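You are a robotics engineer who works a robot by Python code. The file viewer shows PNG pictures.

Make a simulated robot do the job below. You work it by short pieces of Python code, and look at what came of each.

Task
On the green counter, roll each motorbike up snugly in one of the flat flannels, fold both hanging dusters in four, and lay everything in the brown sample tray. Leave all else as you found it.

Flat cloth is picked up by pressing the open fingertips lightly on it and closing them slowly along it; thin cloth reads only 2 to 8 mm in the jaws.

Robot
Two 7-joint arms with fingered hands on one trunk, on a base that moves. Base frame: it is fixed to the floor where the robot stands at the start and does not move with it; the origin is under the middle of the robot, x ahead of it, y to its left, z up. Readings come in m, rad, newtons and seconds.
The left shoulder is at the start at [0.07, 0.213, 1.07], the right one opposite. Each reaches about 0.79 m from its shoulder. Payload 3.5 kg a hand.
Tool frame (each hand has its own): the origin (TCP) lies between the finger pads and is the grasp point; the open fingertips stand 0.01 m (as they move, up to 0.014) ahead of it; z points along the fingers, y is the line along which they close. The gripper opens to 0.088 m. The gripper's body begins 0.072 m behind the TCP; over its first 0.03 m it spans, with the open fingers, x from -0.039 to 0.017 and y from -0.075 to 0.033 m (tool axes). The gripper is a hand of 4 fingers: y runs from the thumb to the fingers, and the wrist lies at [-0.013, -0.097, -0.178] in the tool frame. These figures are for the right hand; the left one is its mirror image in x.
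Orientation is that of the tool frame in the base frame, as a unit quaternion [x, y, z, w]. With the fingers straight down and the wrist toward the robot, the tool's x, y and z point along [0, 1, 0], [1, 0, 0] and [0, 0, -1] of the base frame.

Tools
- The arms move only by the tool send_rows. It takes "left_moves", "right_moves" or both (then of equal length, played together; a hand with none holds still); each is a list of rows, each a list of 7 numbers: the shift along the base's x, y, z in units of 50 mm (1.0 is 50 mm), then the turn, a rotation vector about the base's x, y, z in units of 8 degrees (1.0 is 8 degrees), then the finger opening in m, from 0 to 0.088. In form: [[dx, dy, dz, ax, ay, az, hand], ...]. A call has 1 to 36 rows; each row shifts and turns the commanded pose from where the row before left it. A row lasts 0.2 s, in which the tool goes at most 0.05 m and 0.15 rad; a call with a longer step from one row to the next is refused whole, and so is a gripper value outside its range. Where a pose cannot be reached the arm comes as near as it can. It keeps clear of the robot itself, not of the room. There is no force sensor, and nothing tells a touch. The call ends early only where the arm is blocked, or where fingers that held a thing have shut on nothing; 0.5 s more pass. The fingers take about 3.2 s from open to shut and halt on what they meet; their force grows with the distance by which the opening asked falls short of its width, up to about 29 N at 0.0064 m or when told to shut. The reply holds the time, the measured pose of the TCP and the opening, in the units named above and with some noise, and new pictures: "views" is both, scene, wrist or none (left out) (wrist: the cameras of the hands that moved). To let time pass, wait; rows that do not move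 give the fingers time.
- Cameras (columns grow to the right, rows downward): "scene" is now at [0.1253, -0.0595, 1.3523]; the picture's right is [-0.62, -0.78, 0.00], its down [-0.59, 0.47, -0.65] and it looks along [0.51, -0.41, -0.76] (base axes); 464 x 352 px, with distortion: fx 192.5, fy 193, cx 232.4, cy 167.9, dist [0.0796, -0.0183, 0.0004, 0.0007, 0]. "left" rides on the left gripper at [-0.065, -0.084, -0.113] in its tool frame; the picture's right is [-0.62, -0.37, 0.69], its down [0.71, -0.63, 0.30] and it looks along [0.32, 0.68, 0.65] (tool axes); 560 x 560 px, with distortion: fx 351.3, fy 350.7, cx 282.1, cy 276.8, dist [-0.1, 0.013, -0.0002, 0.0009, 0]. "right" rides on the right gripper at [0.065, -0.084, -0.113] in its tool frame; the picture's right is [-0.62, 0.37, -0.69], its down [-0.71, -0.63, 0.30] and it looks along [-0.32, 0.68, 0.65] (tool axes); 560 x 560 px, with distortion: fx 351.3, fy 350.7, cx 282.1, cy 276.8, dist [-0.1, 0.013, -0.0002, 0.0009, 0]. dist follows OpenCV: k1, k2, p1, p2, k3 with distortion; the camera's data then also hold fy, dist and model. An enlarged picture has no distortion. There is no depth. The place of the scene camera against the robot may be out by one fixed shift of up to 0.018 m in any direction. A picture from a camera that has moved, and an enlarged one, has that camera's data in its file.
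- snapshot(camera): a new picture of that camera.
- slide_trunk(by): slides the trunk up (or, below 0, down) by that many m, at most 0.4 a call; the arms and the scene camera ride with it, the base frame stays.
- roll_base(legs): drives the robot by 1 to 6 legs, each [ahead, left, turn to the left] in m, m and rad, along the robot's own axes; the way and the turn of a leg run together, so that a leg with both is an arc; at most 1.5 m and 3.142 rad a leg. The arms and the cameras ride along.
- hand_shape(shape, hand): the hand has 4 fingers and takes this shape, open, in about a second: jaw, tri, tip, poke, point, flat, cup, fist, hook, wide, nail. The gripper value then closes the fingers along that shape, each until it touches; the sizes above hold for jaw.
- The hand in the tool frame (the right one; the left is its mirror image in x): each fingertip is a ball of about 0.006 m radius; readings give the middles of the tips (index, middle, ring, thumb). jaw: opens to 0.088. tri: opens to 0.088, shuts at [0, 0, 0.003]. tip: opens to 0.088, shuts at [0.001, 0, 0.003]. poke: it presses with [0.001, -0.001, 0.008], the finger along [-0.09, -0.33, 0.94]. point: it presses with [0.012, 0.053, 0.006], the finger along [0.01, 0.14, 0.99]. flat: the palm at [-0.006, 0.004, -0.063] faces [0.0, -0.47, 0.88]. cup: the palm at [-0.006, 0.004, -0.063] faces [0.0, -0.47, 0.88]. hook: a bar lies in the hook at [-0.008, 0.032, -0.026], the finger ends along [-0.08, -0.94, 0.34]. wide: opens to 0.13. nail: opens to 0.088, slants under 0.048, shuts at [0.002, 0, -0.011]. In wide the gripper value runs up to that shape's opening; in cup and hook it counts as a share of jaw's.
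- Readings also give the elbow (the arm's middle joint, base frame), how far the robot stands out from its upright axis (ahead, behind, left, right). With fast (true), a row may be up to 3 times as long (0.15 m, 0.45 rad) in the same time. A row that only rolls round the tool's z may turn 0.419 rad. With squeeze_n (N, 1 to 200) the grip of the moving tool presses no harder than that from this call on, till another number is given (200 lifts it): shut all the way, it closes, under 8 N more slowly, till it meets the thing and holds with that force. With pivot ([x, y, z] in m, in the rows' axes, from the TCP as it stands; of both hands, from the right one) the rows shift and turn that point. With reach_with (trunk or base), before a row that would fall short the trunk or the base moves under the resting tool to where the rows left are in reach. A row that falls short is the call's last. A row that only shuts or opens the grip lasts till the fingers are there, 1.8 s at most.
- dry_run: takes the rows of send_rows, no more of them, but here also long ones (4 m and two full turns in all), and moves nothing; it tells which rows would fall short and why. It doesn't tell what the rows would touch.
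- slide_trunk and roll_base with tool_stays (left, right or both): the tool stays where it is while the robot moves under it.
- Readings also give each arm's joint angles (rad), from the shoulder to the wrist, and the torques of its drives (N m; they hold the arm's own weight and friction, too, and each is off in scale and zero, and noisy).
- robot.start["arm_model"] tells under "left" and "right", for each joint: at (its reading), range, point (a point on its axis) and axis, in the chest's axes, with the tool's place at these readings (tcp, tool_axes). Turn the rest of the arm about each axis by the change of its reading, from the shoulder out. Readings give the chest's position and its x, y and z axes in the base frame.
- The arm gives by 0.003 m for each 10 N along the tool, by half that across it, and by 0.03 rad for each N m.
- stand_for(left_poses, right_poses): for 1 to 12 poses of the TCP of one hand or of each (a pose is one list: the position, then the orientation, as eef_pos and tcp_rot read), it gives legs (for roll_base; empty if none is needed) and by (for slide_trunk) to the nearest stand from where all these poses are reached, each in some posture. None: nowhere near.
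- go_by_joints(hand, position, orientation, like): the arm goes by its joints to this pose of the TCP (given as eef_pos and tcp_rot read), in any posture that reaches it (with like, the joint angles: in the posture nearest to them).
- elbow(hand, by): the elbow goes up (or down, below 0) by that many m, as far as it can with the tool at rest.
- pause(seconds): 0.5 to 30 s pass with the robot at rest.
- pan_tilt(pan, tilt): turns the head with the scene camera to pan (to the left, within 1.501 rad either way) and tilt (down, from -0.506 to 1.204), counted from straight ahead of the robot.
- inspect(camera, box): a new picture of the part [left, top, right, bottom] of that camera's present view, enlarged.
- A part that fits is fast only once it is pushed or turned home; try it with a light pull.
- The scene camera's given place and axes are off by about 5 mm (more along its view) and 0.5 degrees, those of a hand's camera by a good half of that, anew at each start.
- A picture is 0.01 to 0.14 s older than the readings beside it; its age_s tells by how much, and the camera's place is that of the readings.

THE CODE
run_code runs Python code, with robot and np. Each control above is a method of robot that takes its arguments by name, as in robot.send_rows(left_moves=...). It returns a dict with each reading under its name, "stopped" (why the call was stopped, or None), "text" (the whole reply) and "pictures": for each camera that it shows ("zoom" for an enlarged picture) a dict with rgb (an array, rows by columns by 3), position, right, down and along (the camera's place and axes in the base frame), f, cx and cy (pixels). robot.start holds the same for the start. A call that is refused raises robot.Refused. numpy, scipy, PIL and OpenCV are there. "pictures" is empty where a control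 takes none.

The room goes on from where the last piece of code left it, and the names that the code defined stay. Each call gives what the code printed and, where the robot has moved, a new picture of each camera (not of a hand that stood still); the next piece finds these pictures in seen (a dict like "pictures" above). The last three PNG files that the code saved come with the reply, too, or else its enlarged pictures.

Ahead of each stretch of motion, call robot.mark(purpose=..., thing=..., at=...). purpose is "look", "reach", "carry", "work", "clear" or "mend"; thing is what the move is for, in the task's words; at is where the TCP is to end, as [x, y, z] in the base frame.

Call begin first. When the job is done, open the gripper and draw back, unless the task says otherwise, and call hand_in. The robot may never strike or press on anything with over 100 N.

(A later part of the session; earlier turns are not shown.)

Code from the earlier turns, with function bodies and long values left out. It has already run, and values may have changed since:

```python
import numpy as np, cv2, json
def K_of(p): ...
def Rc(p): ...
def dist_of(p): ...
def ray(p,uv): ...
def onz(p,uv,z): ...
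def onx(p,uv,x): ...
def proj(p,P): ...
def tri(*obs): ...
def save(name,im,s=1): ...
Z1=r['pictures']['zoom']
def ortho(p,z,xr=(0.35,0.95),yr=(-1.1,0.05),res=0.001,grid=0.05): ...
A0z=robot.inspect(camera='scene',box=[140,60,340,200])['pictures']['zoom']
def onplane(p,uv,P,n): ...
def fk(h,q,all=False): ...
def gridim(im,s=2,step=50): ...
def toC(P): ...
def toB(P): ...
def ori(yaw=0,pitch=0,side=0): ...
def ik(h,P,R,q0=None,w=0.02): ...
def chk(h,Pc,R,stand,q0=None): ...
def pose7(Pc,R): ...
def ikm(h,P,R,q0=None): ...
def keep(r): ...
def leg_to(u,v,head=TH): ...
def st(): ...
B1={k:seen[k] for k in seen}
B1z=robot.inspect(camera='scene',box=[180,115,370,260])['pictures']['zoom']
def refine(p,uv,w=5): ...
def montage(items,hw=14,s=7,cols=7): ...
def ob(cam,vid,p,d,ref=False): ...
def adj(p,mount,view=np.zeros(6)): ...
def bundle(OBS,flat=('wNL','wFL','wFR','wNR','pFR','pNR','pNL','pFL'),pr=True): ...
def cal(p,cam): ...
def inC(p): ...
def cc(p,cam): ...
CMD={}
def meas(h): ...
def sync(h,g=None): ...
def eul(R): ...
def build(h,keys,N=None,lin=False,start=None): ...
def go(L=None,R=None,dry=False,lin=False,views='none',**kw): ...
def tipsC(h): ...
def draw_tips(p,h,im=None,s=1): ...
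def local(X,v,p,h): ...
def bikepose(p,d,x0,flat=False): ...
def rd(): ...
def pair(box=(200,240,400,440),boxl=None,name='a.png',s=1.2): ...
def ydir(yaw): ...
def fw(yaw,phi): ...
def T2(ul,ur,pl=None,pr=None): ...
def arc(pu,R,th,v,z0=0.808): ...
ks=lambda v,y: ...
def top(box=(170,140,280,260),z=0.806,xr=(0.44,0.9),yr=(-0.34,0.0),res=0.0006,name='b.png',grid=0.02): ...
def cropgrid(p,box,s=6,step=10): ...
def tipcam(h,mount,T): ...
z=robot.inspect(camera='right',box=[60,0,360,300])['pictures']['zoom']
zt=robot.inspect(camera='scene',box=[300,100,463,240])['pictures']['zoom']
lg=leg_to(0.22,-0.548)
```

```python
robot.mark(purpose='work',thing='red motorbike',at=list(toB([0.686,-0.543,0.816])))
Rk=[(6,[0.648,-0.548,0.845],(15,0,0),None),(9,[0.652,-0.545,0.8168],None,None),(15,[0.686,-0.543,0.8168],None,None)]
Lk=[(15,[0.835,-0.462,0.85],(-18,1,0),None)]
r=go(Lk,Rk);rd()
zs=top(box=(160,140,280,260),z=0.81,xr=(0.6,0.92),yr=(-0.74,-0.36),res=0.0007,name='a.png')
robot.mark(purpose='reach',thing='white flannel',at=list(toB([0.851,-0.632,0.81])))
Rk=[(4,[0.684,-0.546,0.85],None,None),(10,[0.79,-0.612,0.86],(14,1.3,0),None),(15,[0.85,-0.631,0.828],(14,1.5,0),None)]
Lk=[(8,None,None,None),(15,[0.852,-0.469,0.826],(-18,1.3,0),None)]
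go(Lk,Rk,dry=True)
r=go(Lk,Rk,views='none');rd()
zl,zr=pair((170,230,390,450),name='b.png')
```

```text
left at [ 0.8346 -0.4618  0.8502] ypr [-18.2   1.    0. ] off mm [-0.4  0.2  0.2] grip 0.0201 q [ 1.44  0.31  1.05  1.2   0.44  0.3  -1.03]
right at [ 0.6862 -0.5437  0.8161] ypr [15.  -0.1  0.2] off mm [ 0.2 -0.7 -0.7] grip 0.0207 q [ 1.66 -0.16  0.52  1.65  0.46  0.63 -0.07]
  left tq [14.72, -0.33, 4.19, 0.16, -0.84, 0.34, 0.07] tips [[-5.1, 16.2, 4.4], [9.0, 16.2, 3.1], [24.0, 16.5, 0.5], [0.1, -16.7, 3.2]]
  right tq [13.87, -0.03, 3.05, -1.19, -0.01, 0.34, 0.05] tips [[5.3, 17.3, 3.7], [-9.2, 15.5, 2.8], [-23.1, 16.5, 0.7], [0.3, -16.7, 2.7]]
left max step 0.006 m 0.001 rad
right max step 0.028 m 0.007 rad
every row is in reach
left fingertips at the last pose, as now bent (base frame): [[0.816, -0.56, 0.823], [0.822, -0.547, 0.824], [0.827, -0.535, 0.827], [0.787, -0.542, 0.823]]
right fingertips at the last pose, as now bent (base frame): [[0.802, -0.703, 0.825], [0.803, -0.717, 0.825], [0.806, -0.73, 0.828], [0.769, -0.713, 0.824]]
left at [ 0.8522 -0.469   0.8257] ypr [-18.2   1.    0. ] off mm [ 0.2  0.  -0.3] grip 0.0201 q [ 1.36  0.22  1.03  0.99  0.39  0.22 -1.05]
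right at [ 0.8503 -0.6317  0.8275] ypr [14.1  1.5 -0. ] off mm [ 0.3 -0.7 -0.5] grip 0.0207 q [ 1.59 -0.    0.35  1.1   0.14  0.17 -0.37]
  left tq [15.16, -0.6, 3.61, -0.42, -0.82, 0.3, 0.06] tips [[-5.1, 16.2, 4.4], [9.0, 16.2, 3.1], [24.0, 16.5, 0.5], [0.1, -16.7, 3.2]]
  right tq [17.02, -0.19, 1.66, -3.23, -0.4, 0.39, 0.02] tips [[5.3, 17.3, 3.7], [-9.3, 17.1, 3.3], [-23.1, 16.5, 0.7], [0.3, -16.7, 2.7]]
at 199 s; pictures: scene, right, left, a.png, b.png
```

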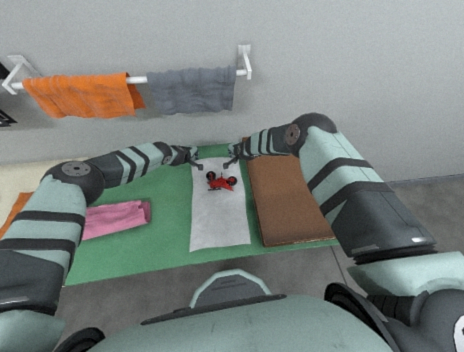

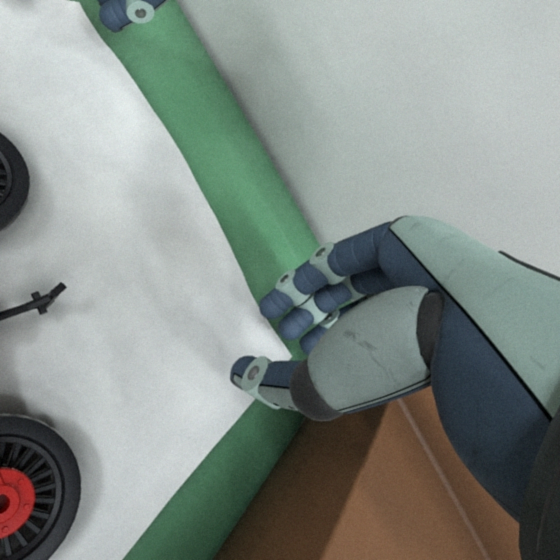

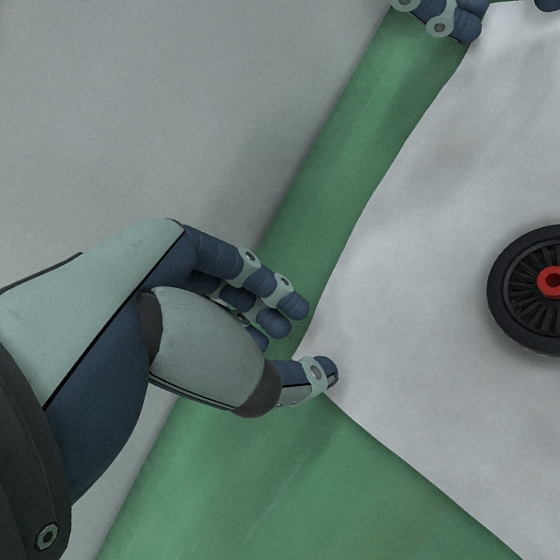

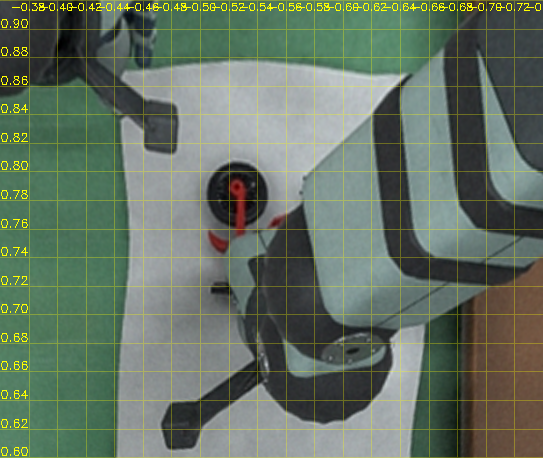

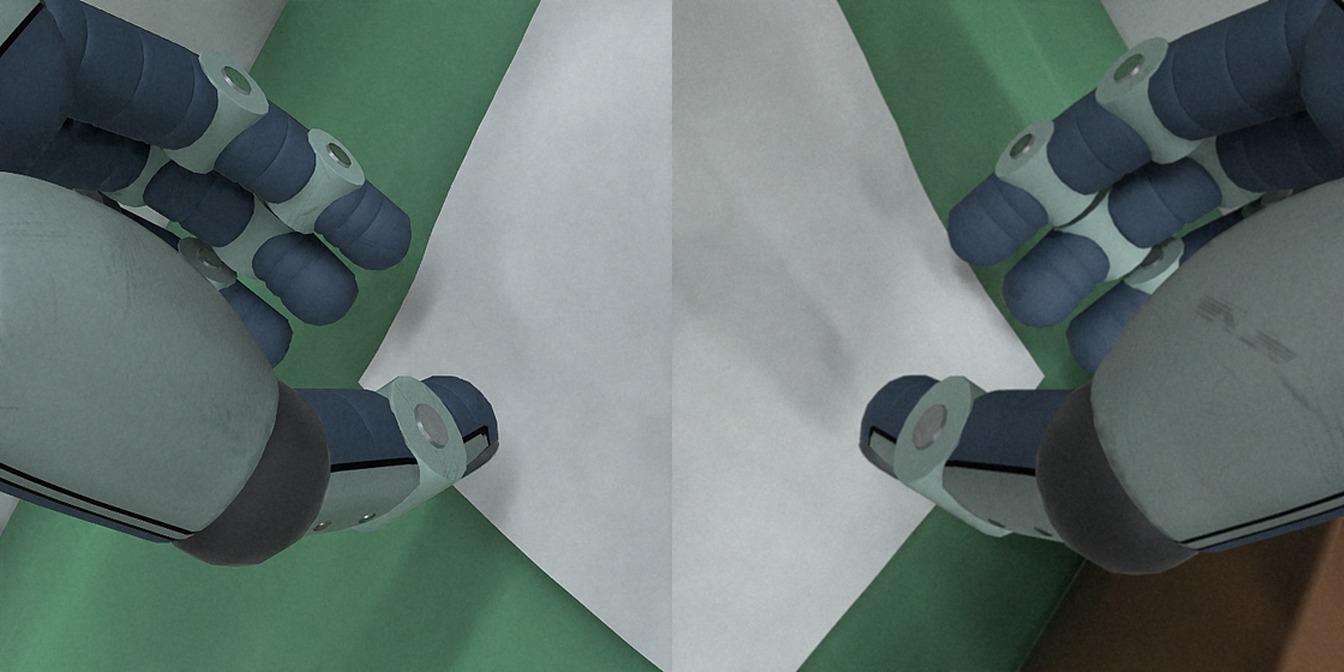

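```python
zs=top(box=(170,140,270,220),z=0.812,xr=(0.64,0.92),yr=(-0.72,-0.40),res=0.0005)
pl,pr=cc(seen['left'],'left'),cc(seen['right'],'right')
for z_ in (0.801,0.805): print(z_,'L corner',onz(cc(zl,'left'),(299,318),z_),'R corner',onz(cc(zr,'right'),(311,314),z_))
print(tipsC('left'),tipsC('right'))
```

```text
0.801 L corner [ 0.8735 -0.4518  0.801 ] R corner [ 0.8829 -0.6598  0.801 ]
0.805 L corner [ 0.8699 -0.4534  0.805 ] R corner [ 0.879  -0.6577  0.805 ]
[[ 0.866  -0.4789  0.8216]
 [ 0.8704 -0.4655  0.8229]
 [ 0.8753 -0.4513  0.8255]
 [ 0.8364 -0.4637  0.8222]] [[ 0.8658 -0.6223  0.8243]
 [ 0.8692 -0.6366  0.8247]
 [ 0.8719 -0.6501  0.8273]
 [ 0.8341 -0.6355  0.8244]]
at 199 s; pictures: b.png
```

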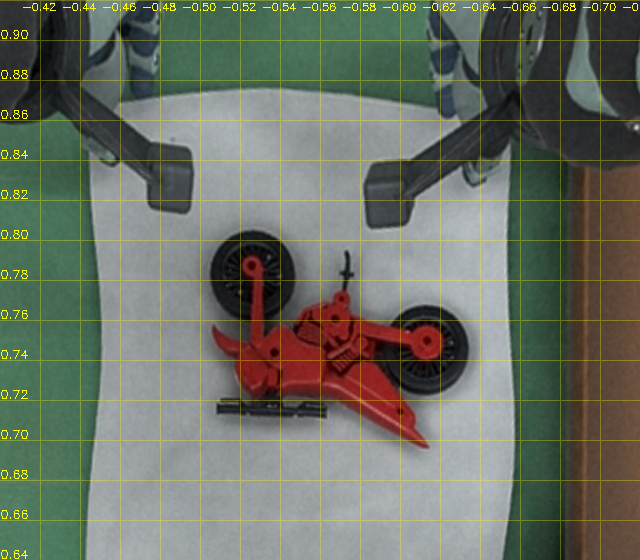

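```python
r=go([(2,[0.851,-0.473,0.82],(-18,1.5,0),None),(5,[0.851,-0.473,0.8075],None,None)],[(2,[0.854,-0.632,0.822],None,None),(5,[0.854,-0.632,0.8115],None,None)]);rd()
zl,zr=pair((170,230,390,450),name='b.png',s=1)
```

```text
left at [ 0.851  -0.4734  0.8101] ypr [-18.2   1.6   0.1] off mm [-0.  -0.4  2.6] grip 0.0201 q [ 1.32  0.18  1.01  0.92  0.36  0.21 -1.06]
right at [ 0.8551 -0.6325  0.8146] ypr [14.1  1.6  0. ] off mm [ 1.1 -0.5  3.1] grip 0.021 q [ 1.52 -0.02  0.34  1.    0.12  0.13 -0.38]
  left tq [12.97, -0.45, 2.42, -0.56, -0.36, 0.15, -0.01] tips [[-5.1, 16.2, 4.4], [9.0, 16.2, 3.1], [24.0, 16.5, 0.5], [0.4, -18.5, 3.0]]
  right tq [13.39, -0.57, 0.65, -2.83, -0.03, 0.03, -0.06] tips [[5.3, 17.3, 3.7], [-9.5, 16.2, 2.8], [-23.1, 16.5, 0.7], [0.3, -16.7, 2.7]]
at 200 s; pictures: scene, right, left, b.png
```

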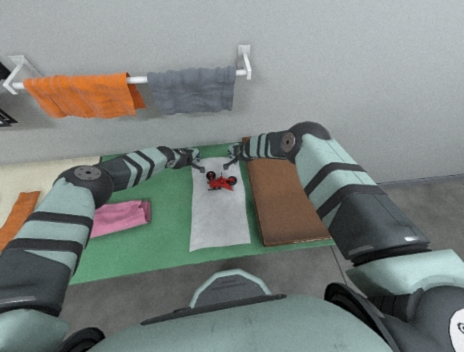

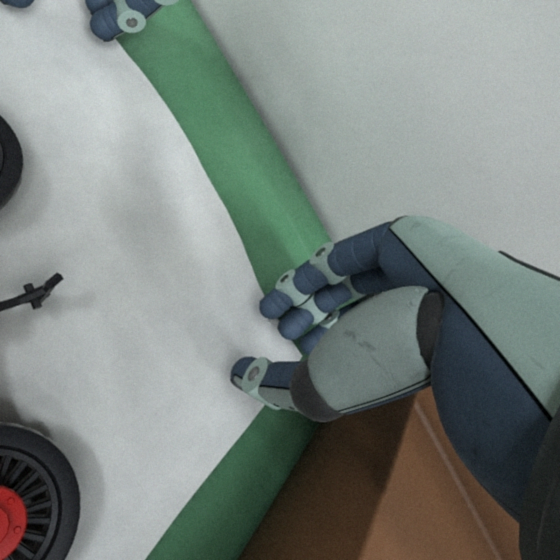

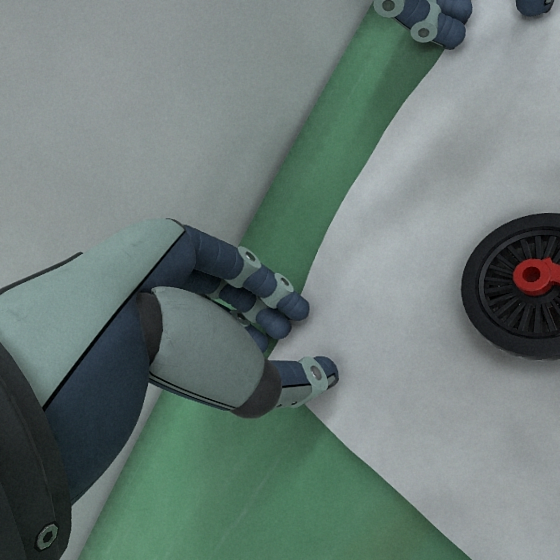

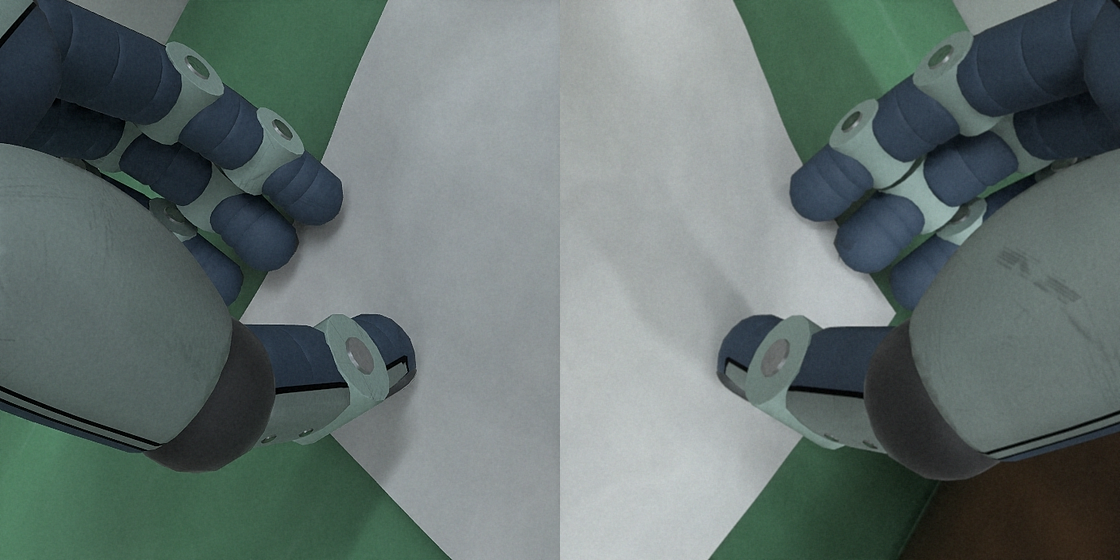

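```python
robot.mark(purpose='work',thing='white flannel',at=list(toB([0.74,-0.632,0.84])))
pl_,pr_=CMD['left'][0].copy(),CMD['right'][0].copy()
r=go([(1,pl_,(-18,1.0,0),None),(5,pl_-0.008*ydir(-18),None,0.0),(8,None,None,None)],[(1,pr_+[0,0,0.0004],None,None),(5,pr_-0.008*ydir(14)+[0,0,0.0004],None,0.0),(8,None,None,None)],lin=True,squeeze_n=10);rd()
zl,zr=pair((170,230,390,450),name='b.png',s=1)
r=go([(4,[0.834,-0.471,0.832],fw(-18,-4),None)],[(4,[0.837,-0.633,0.836],fw(14,-4),None)],views='wrist');rd()
```

```text
left at [ 0.8444 -0.472   0.8095] ypr [-18.2   1.2  -0.1] off mm [ 1.  -1.5  2. ] grip 0.0 q [ 1.33  0.2   1.01  0.97  0.36  0.23 -1.05]
right at [ 0.8476 -0.6335  0.8136] ypr [14.1  1.7 -0. ] off mm [1.4 0.5 1.7] grip 0.0 q [ 1.54 -0.01  0.34  1.06  0.12  0.18 -0.37]
  left tq [13.68, 0.59, 2.53, 0.21, -0.14, 0.18, 0.01] tips [[-6.9, 0.6, 2.9], [8.6, 1.1, 3.1], [24.1, -2.0, 0.6], [1.2, -0.4, 2.7]]
  right tq [14.01, 0.26, 0.9, -2.04, 0.03, 0.15, -0.04] tips [[6.0, 3.3, 4.6], [-8.5, -0.2, 2.3], [-22.8, -1.5, -0.5], [-1.1, 2.0, 2.2]]
left at [ 0.8338 -0.4711  0.8319] ypr [-17.8   3.8   1.2] off mm [-0.2 -0.1 -0.1] grip 0.0 q [ 1.39  0.29  1.04  1.19  0.37  0.38 -1.05]
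right at [ 0.8382 -0.6344  0.8354] ypr [14.   3.8 -0.9] off mm [ 1.2 -1.4 -0.6] grip 0.0 q [ 1.64  0.02  0.36  1.24  0.14  0.29 -0.38]
  left tq [15.25, 0.36, 3.85, 0.28, -0.77, 0.4, 0.1] tips [[-5.3, 3.1, 3.8], [8.9, 2.7, 3.8], [22.3, 1.8, 0.7], [0.0, -2.8, 3.1]]
  right tq [16.35, -0.28, 1.74, -2.9, -0.37, 0.33, 0.01] tips [[5.2, 4.0, 3.6], [-8.6, 1.2, 3.1], [-23.3, 0.8, -0.5], [-0.7, 1.6, 2.3]]
at 204 s; pictures: scene, right, left, b.png
```

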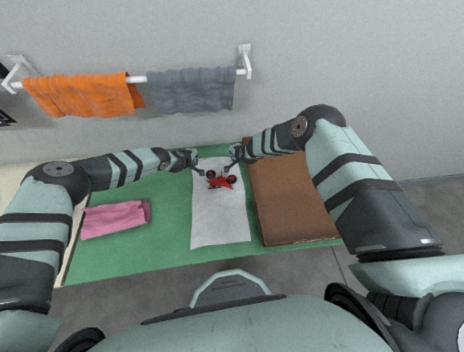

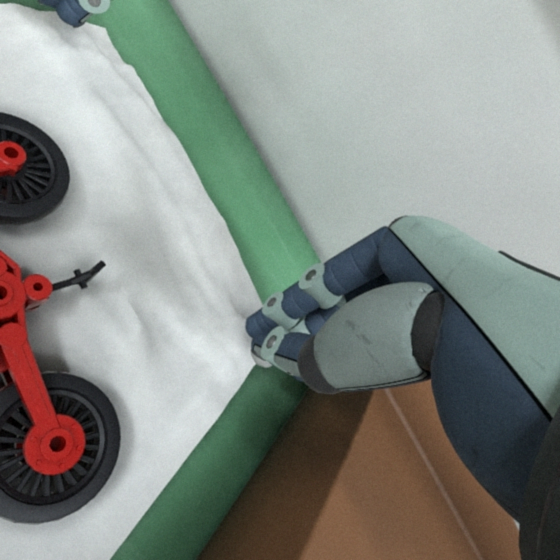

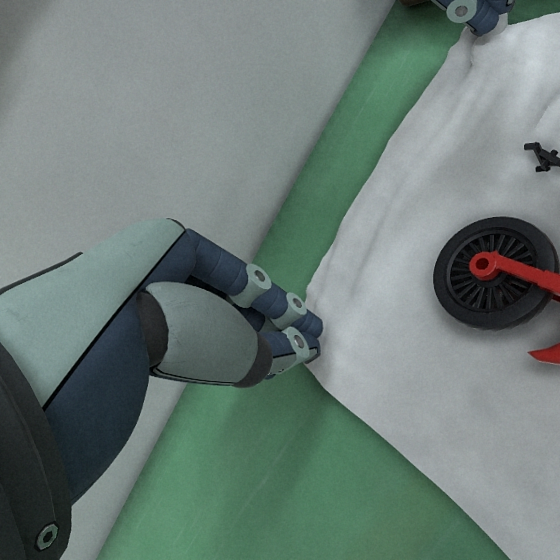

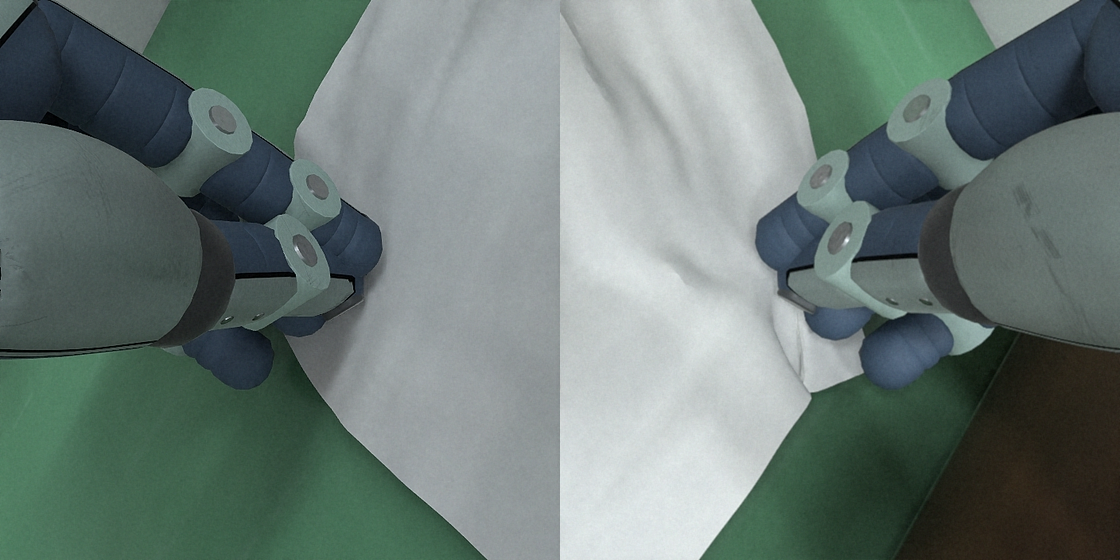

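```python
zs=top(box=(170,140,270,220),z=0.806,xr=(0.66,0.92),yr=(-0.72,-0.40),res=0.0005)
zl=robot.inspect(camera='left',box=[270,200,500,430])['pictures']['zoom'];zr=robot.inspect(camera='right',box=[90,220,320,450])['pictures']['zoom']
def enh(im): 
    g=im.astype('f4');return np.clip((g-g.mean())*1.8+140,0,255).astype('u1')
save('a.png',np.hstack([enh(zl['rgb']),enh(zr['rgb'])]),1.1)
```

```text
at 205 s; pictures: b.png, a.png
```

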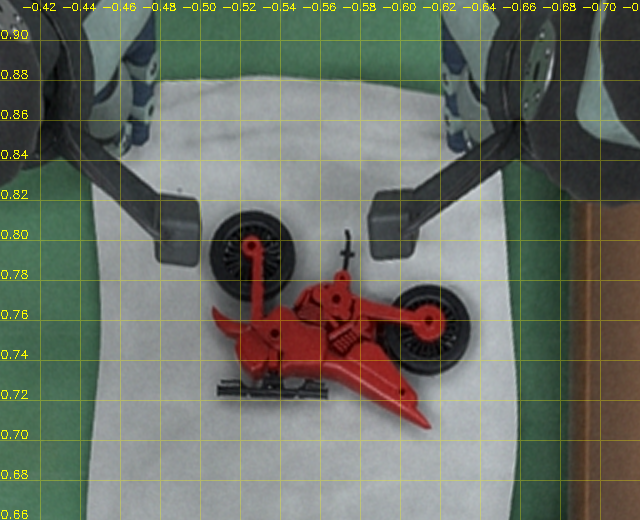

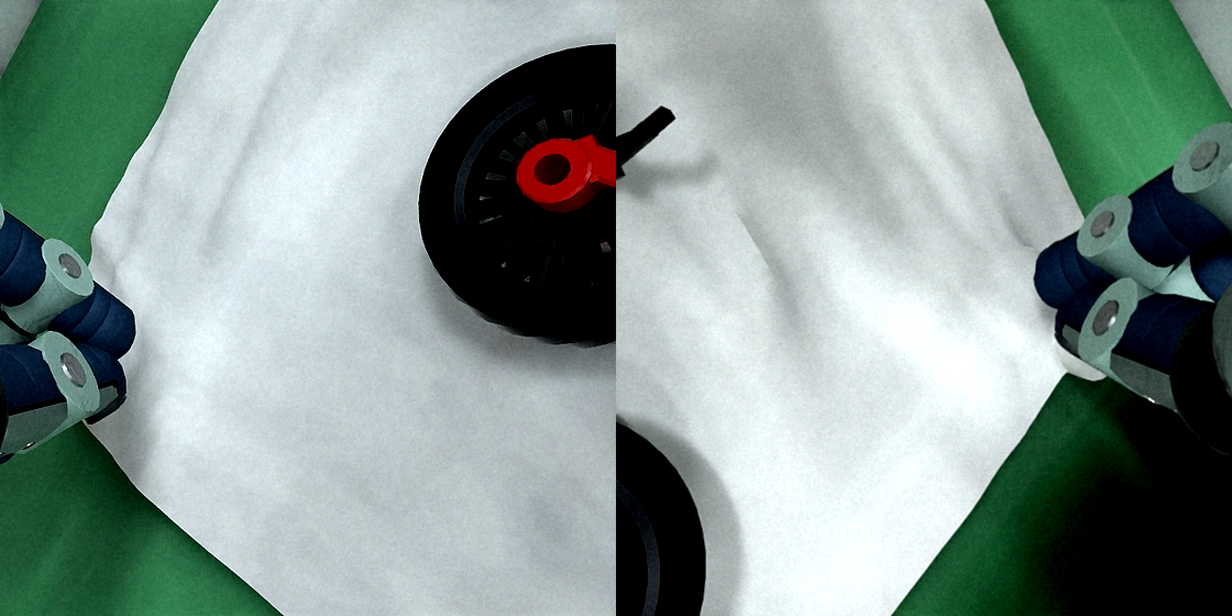

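```python
robot.mark(purpose='mend',thing='white flannel',at=list(toB([0.853,-0.632,0.81])))
r=go([(5,[0.852,-0.474,0.826],(-18,0.2,0),0.031),(9,[0.852,-0.474,0.8052],None,None)],[(5,[0.852,-0.631,0.83],(14,1.0,0),0.031),(9,[0.852,-0.631,0.8095],None,None)]);rd()
zl,zr=pair((170,230,390,450),name='b.png',s=1)
```

```text
left at [ 0.8526 -0.4752  0.8097] ypr [-17.9   0.5  -0.1] off mm [ 0.6 -1.2  4.5] grip 0.0294 q [ 1.31  0.16  1.03  0.88  0.39  0.18 -1.07]
right at [ 0.853  -0.6311  0.8139] ypr [14.1  1.  -0.2] off mm [ 1.  -0.1  4.4] grip 0.0309 q [ 1.52 -0.01  0.36  1.    0.14  0.13 -0.39]
  left tq [11.36, -0.91, 1.91, -0.03, 0.16, -0.13, 0.03] tips [[-4.9, 21.5, 3.3], [8.8, 21.8, 4.1], [22.5, 22.2, 0.4], [-0.6, -21.7, 3.0]]
  right tq [12.02, -0.36, 0.76, -1.57, 0.13, -0.31, -0.03] tips [[4.7, 21.3, 4.1], [-9.3, 22.2, 4.0], [-23.7, 22.1, 1.4], [0.4, -21.9, 1.3]]
at 208 s; pictures: scene, right, left, b.png
```

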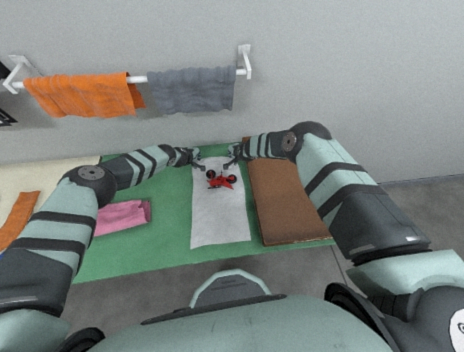

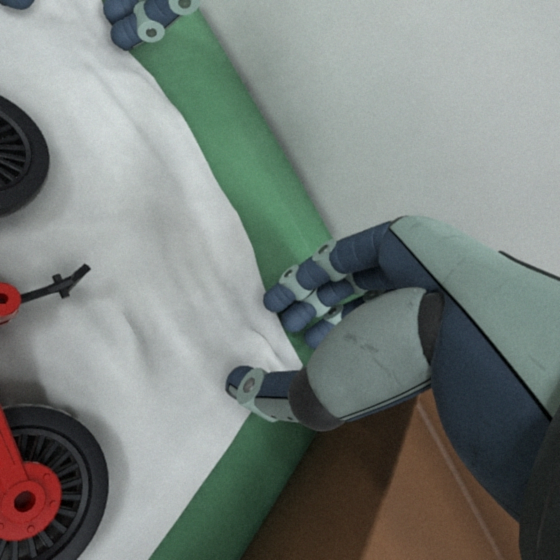

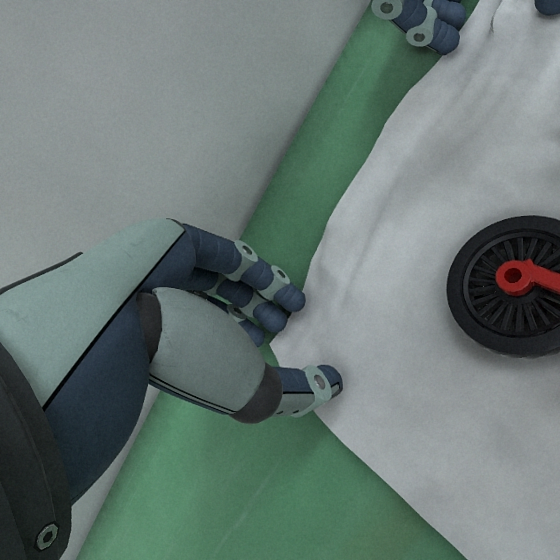

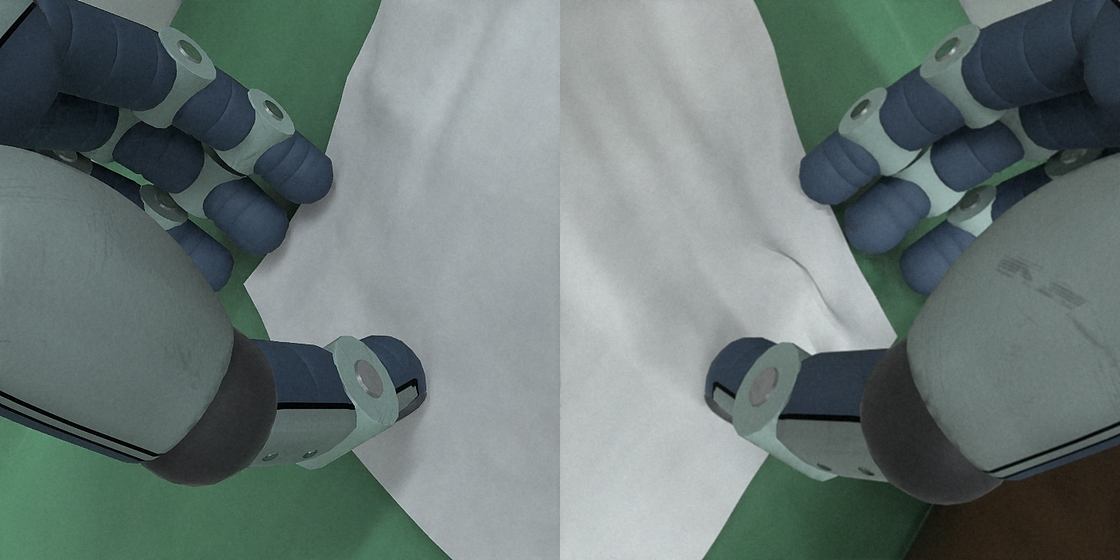

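```python
robot.mark(purpose='work',thing='white flannel',at=list(toB([0.755,-0.632,0.84])))
pl_,pr_=CMD['left'][0].copy(),CMD['right'][0].copy()
r=go([(6,pl_-0.014*ydir(-18),None,0.0),(9,None,None,None)],[(6,pr_-0.014*ydir(14),None,0.0),(9,None,None,None)],lin=True,squeeze_n=11);rd()
zl,zr=pair((170,230,390,450),name='b.png',s=1)
```

```text
left at [ 0.8397 -0.4737  0.8106] ypr [-18.    0.8  -0.1] off mm [ 1.  -4.   5.4] grip 0.0 q [ 1.33  0.21  1.03  0.99  0.38  0.24 -1.05]
right at [ 0.8399 -0.6329  0.8145] ypr [14.3  1.2 -0. ] off mm [1.5 1.5 5. ] grip 0.0 q [ 1.56  0.    0.35  1.1   0.13  0.19 -0.38]
  left tq [11.07, 2.05, 0.95, -0.98, 1.06, 0.43, -0.13] tips [[-3.3, 3.8, 3.9], [10.7, 1.0, 3.5], [23.8, -2.0, -0.3], [0.0, -7.5, 3.0]]
  right tq [11.44, 1.22, -0.62, -1.94, 1.05, -0.23, -0.15] tips [[2.8, 4.2, 4.2], [-10.7, 0.1, 3.7], [-22.6, -0.4, -0.1], [-0.2, -7.9, 3.8]]
at 210 s; pictures: scene, right, left, b.png
```

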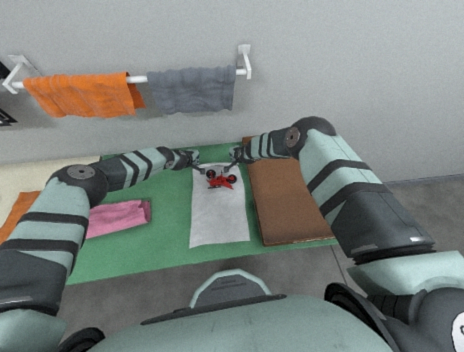

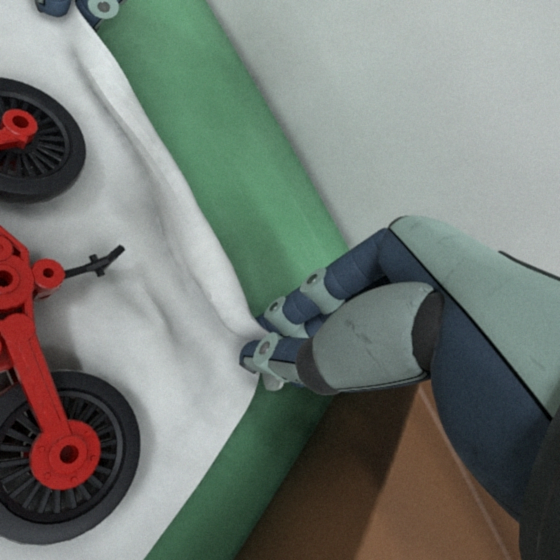

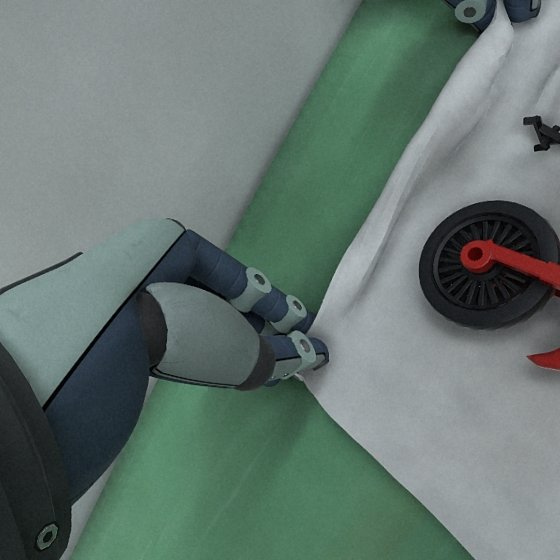

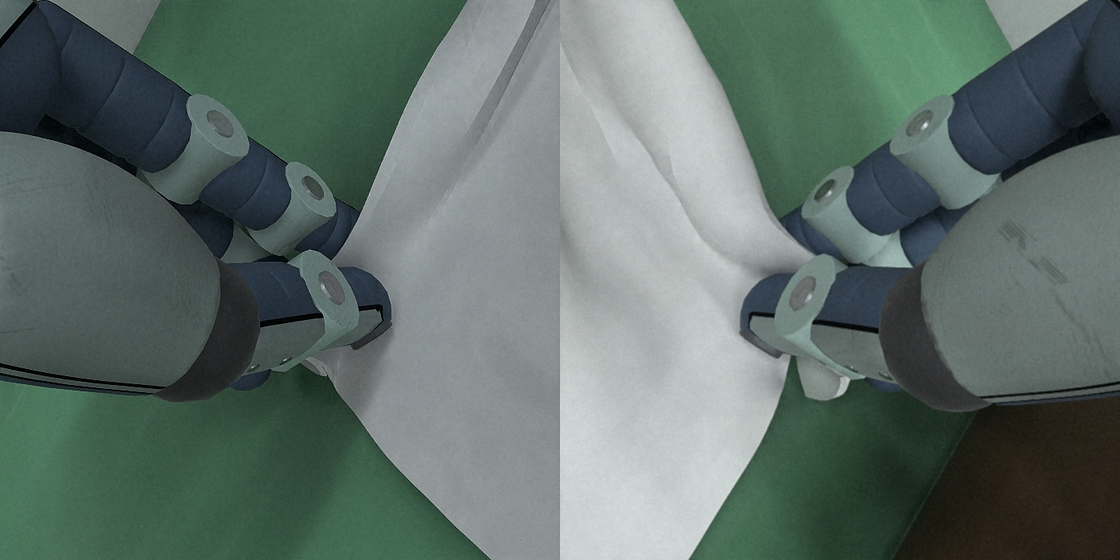

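```python
Lk=[(3,[0.834,-0.471,0.83],fw(-18,-4),None),(7,[0.808,-0.472,0.85],fw(-18,-12),None),(11,[0.778,-0.473,0.85],fw(-18,-20),None),(15,[0.756,-0.473,0.839],fw(-18,-26),None)]
Rk=[(3,[0.834,-0.634,0.834],fw(14,-4),None),(7,[0.808,-0.634,0.856],fw(13,-12),None),(11,[0.778,-0.633,0.856],fw(12,-19),None),(15,[0.754,-0.633,0.843],fw(12,-24),None)]
r=go(Lk,Rk,views='wrist');rd()
zs=top(box=(170,140,270,220),z=0.815,xr=(0.64,0.9),yr=(-0.72,-0.40),res=0.0005)
```

```text
left at [ 0.7563 -0.4733  0.8389] ypr [-16.1  24.6   7.7] off mm [ 0.3 -0.3 -0.1] grip 0.0 q [ 1.4   0.33  0.63  1.65 -0.42  1.03 -1.33]
right at [ 0.7549 -0.6334  0.8429] ypr [10.9 23.7 -4.6] off mm [ 0.9 -0.4 -0.1] grip 0.0 q [ 1.64  0.    0.32  1.71  0.12  1.12 -0.31]
  left tq [12.32, -0.17, 3.27, 0.86, -0.85, 0.3, 0.06] tips [[-2.4, 4.7, 4.7], [10.4, 0.8, 4.2], [23.8, -2.0, -0.3], [0.0, -8.0, 4.3]]
  right tq [14.06, 0.7, 1.68, -0.37, -0.11, 0.68, -0.04] tips [[2.6, 2.9, 4.1], [-10.7, 0.1, 3.7], [-22.6, -0.4, -0.1], [-0.6, -7.6, 4.2]]
at 213 s; pictures: scene, right, left, b.png
```

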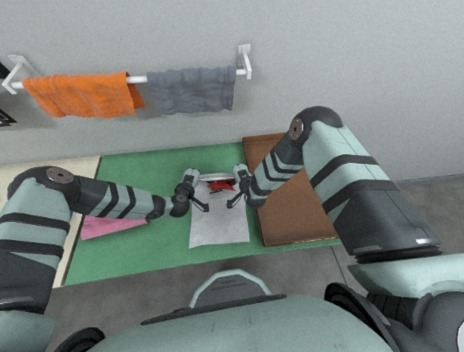

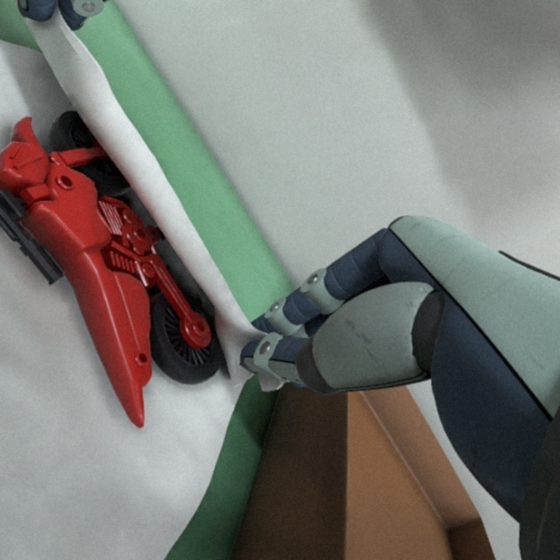

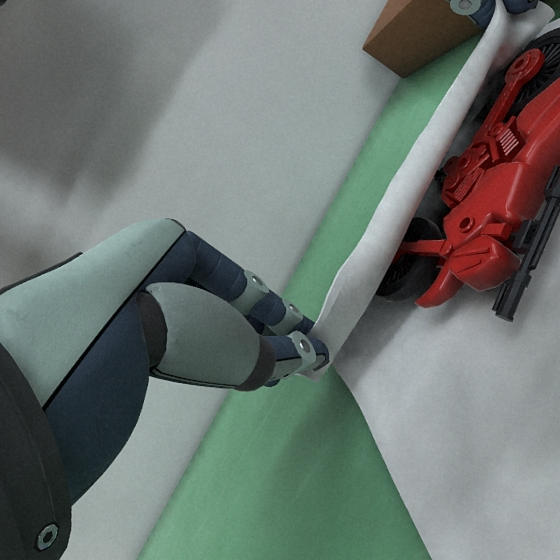

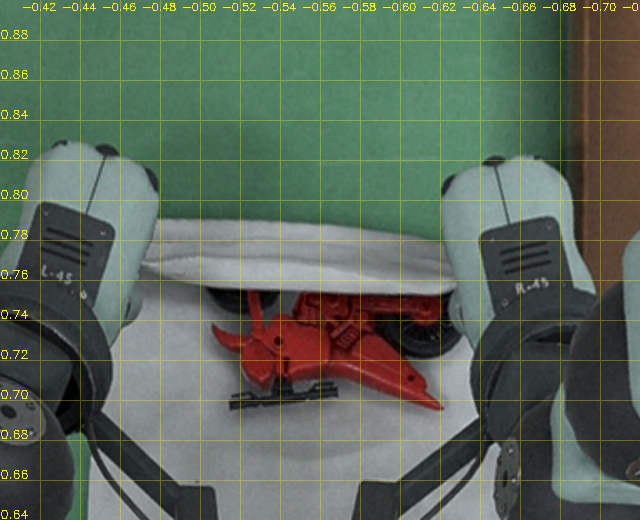

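```python
r=go([(5,[0.750,-0.472,0.838],None,0.024)],[(5,[0.748,-0.634,0.842],None,0.024)],views='none')
zs=top(box=(170,140,270,220),z=0.82,xr=(0.66,0.84),yr=(-0.72,-0.40),res=0.0005,name='a.png')
zl,zr=pair((60,20,360,420),name='b.png',s=1)
```

```text
left at [ 0.7501 -0.4723  0.8382] ypr [-16.1  24.6   7.7] off mm [ 0.1 -0.3  0.2] grip 0.0249 q [ 1.4   0.33  0.6   1.67 -0.45  1.05 -1.34]
right at [ 0.7494 -0.6344  0.8416] ypr [10.9 23.7 -4.7] off mm [ 1.4 -0.4 -0.4] grip 0.0243 q [ 1.64  0.    0.31  1.73  0.12  1.14 -0.31]
at 216 s; pictures: scene, right, left, a.png, b.png
```

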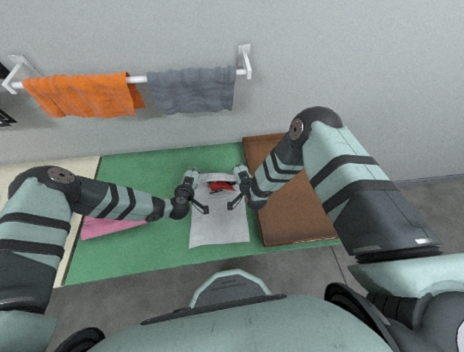

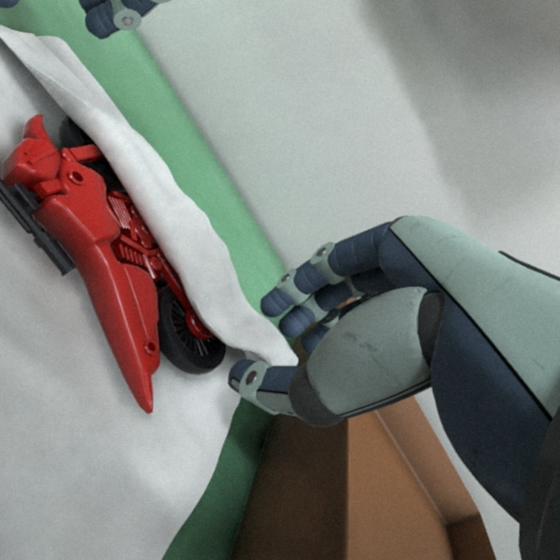

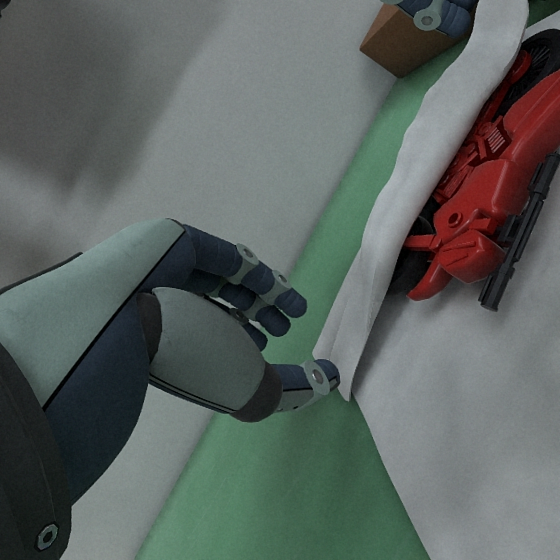

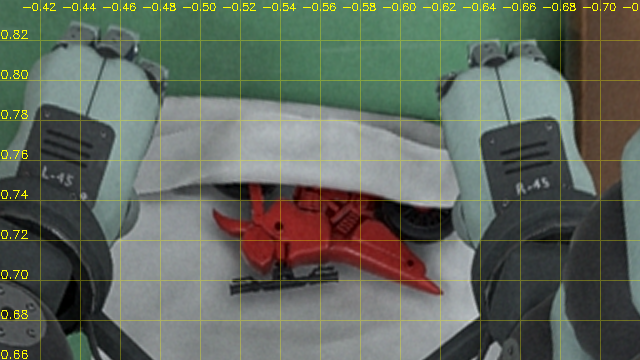

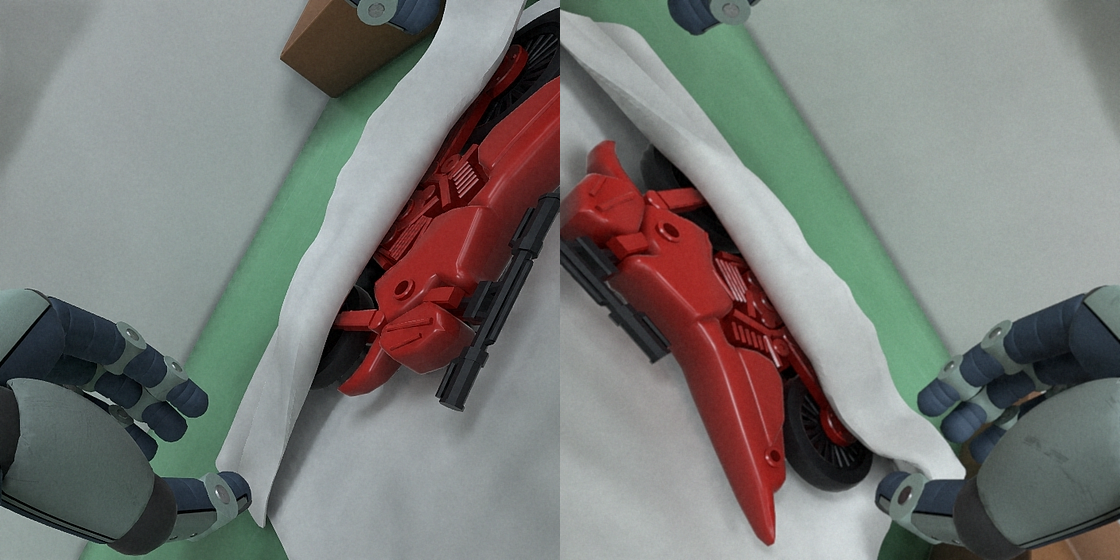

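```python
Lk=[(3,[0.752,-0.476,0.864],fw(-20,-20),0.024),(8,[0.792,-0.502,0.86],(-30,5,0),0.0),(11,[0.795,-0.503,0.8328],None,None),(20,[0.708,-0.503,0.832],None,None)]
Rk=[(3,[0.75,-0.631,0.868],fw(16,-19),0.024),(8,[0.782,-0.612,0.864],(28,5,0),0.0),(11,[0.784,-0.611,0.8362],None,None),(20,[0.698,-0.611,0.8355],None,None)]
go(Lk,Rk,dry=True)
r=go(Lk,Rk,views='wrist',squeeze_n=9);rd()
zs=top(box=(160,140,280,260),z=0.81,xr=(0.44,0.84),yr=(-0.72,-0.38),res=0.0006)
```

```text
left max step 0.014 m 0.085 rad
right max step 0.014 m 0.086 rad
every row is in reach
left fingertips at the last pose, as now bent (base frame): [[0.668, -0.584, 0.831], [0.676, -0.572, 0.83], [0.684, -0.561, 0.834], [0.641, -0.558, 0.829]]
right fingertips at the last pose, as now bent (base frame): [[0.652, -0.664, 0.833], [0.657, -0.677, 0.834], [0.662, -0.69, 0.837], [0.62, -0.683, 0.832]]
left at [ 0.708  -0.5032  0.8324] ypr [-30.2   4.9  -0.1] off mm [-0.  -0.2  0.4] grip 0.0 q [ 1.43  0.44  0.92  1.72  0.19  0.64 -1.17]
right at [ 0.6983 -0.6116  0.8355] ypr [27.9  5.2  0. ] off mm [ 0.3 -0.6  0. ] grip 0.0 q [ 1.78 -0.03  0.2   1.81 -0.16  0.7  -0.54]
  left tq [13.0, 0.0, 4.31, 1.37, -0.75, 0.13, 0.06] tips [[-6.3, 1.9, 3.1], [10.4, 0.3, 2.7], [23.6, -0.9, -0.3], [1.0, -3.3, 2.1]]
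  right tq [13.94, 0.47, 1.4, -0.89, -0.5, 0.3, 0.01] tips [[5.3, 1.5, 4.4], [-9.6, 1.0, 2.5], [-23.3, 1.7, -0.1], [-1.1, -3.3, 1.2]]
at 220 s; pictures: scene, right, left, b.png
```

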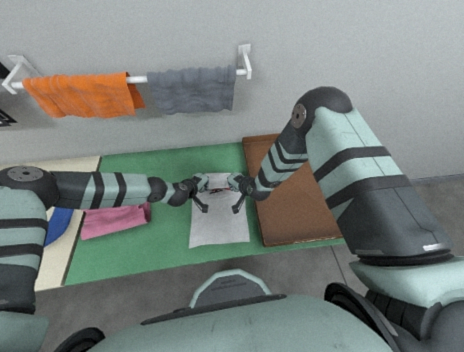

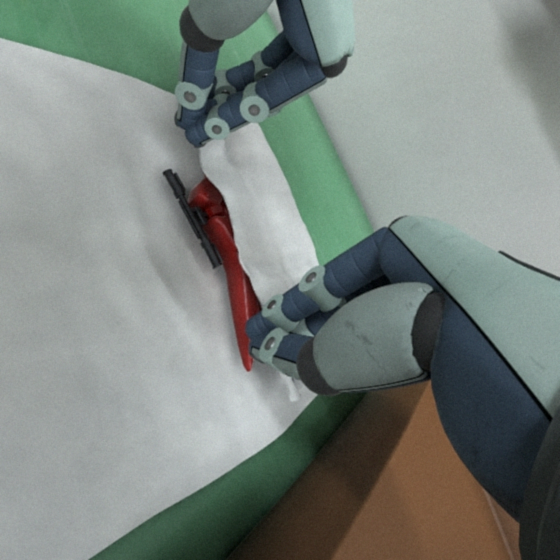

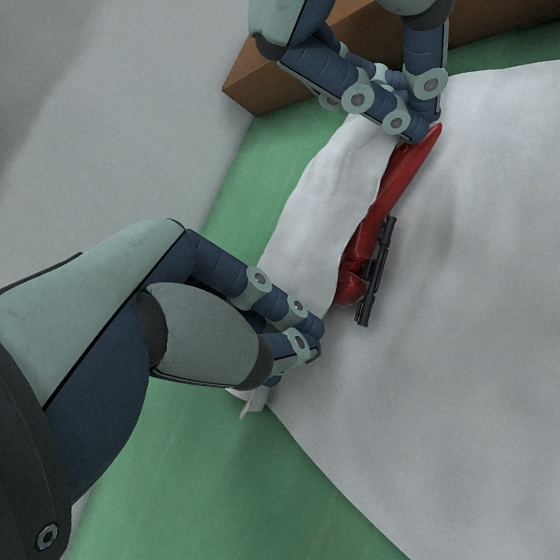

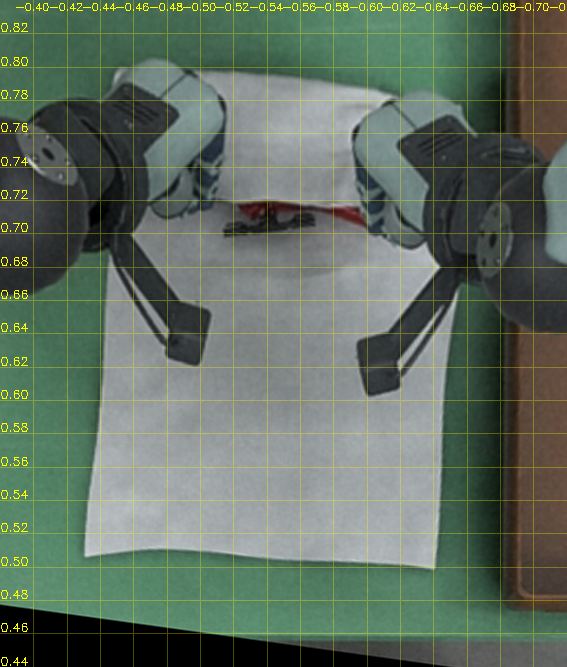

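```python
robot.mark(purpose='reach',thing='white flannel',at=list(toB([0.522,-0.616,0.808])))
Lk=[(3,[0.69,-0.498,0.848],(-28,4,0),0.031),(13,[0.530,-0.461,0.827],(-18,0.9,0),None)]
Rk=[(3,[0.68,-0.612,0.85],(25,4,0),0.031),(13,[0.522,-0.616,0.827],(14,1.8,0),None)]
go(Lk,Rk,dry=True)
r=go(Lk,Rk,views='wrist');rd()
def edge_pts(h,z,poly=None,thr=None,p=None):
    p=cc(p or r['pictures'][h],h);T=CMD[h][0]
    return ortho(p,z,xr=(T[0]-0.05,T[0]+0.05),yr=(T[1]-0.05,T[1]+0.05),res=0.0002,grid=0.01),T
def local_view(zs=(0.8025,0.8035),name='a.png',pics=None):
    ims=[]
    for h,z in zip(('left','right'),zs):
        p=(pics or r['pictures']).get(h)
        if p is None: continue
        im,T=edge_pts(h,z,p=p)
        for t in tipsC(h): cv2.circle(im,(int((T[1]+0.05-t[1])/0.0002),int((T[0]+0.05-t[0])/0.0002)),30,(255,0,0),1)
        ims.append(im[:500,:500])
    save(name,np.hstack(ims))
local_view()
```

```text
left max step 0.023 m 0.024 rad
right max step 0.022 m 0.026 rad
every row is in reach
left fingertips at the last pose, as now bent (base frame): [[0.482, -0.516, 0.824], [0.488, -0.502, 0.824], [0.492, -0.489, 0.827], [0.481, -0.508, 0.825]]
right fingertips at the last pose, as now bent (base frame): [[0.464, -0.658, 0.824], [0.464, -0.672, 0.824], [0.468, -0.686, 0.827], [0.458, -0.665, 0.825]]
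left at [ 0.5303 -0.4616  0.8272] ypr [-18.    1.    0.2] off mm [ 0.3 -0.6  0.2] grip 0.0318 q [ 1.39  0.45  0.61  2.25 -0.05  1.27 -1.03]
right at [ 0.5225 -0.6171  0.8274] ypr [14.   1.9  0.1] off mm [ 0.5 -1.1  0.4] grip 0.0282 q [1.06 0.38 1.16 2.19 1.46 1.41 0.12]
  left tq [9.29, 0.53, 2.68, 4.16, -0.56, 0.27, 0.04] tips [[-4.9, 22.0, 3.1], [10.8, 21.5, 2.5], [22.8, 21.8, -0.5], [-0.2, -22.7, 2.1]]
  right tq [9.04, 0.09, 3.52, 2.88, 0.07, 0.52, -0.01] tips [[5.1, 21.6, 3.8], [-9.0, 22.1, 4.0], [-23.2, 22.2, -0.5], [-0.6, -22.9, 3.3]]
at 224 s; pictures: scene, right, left, a.png
```

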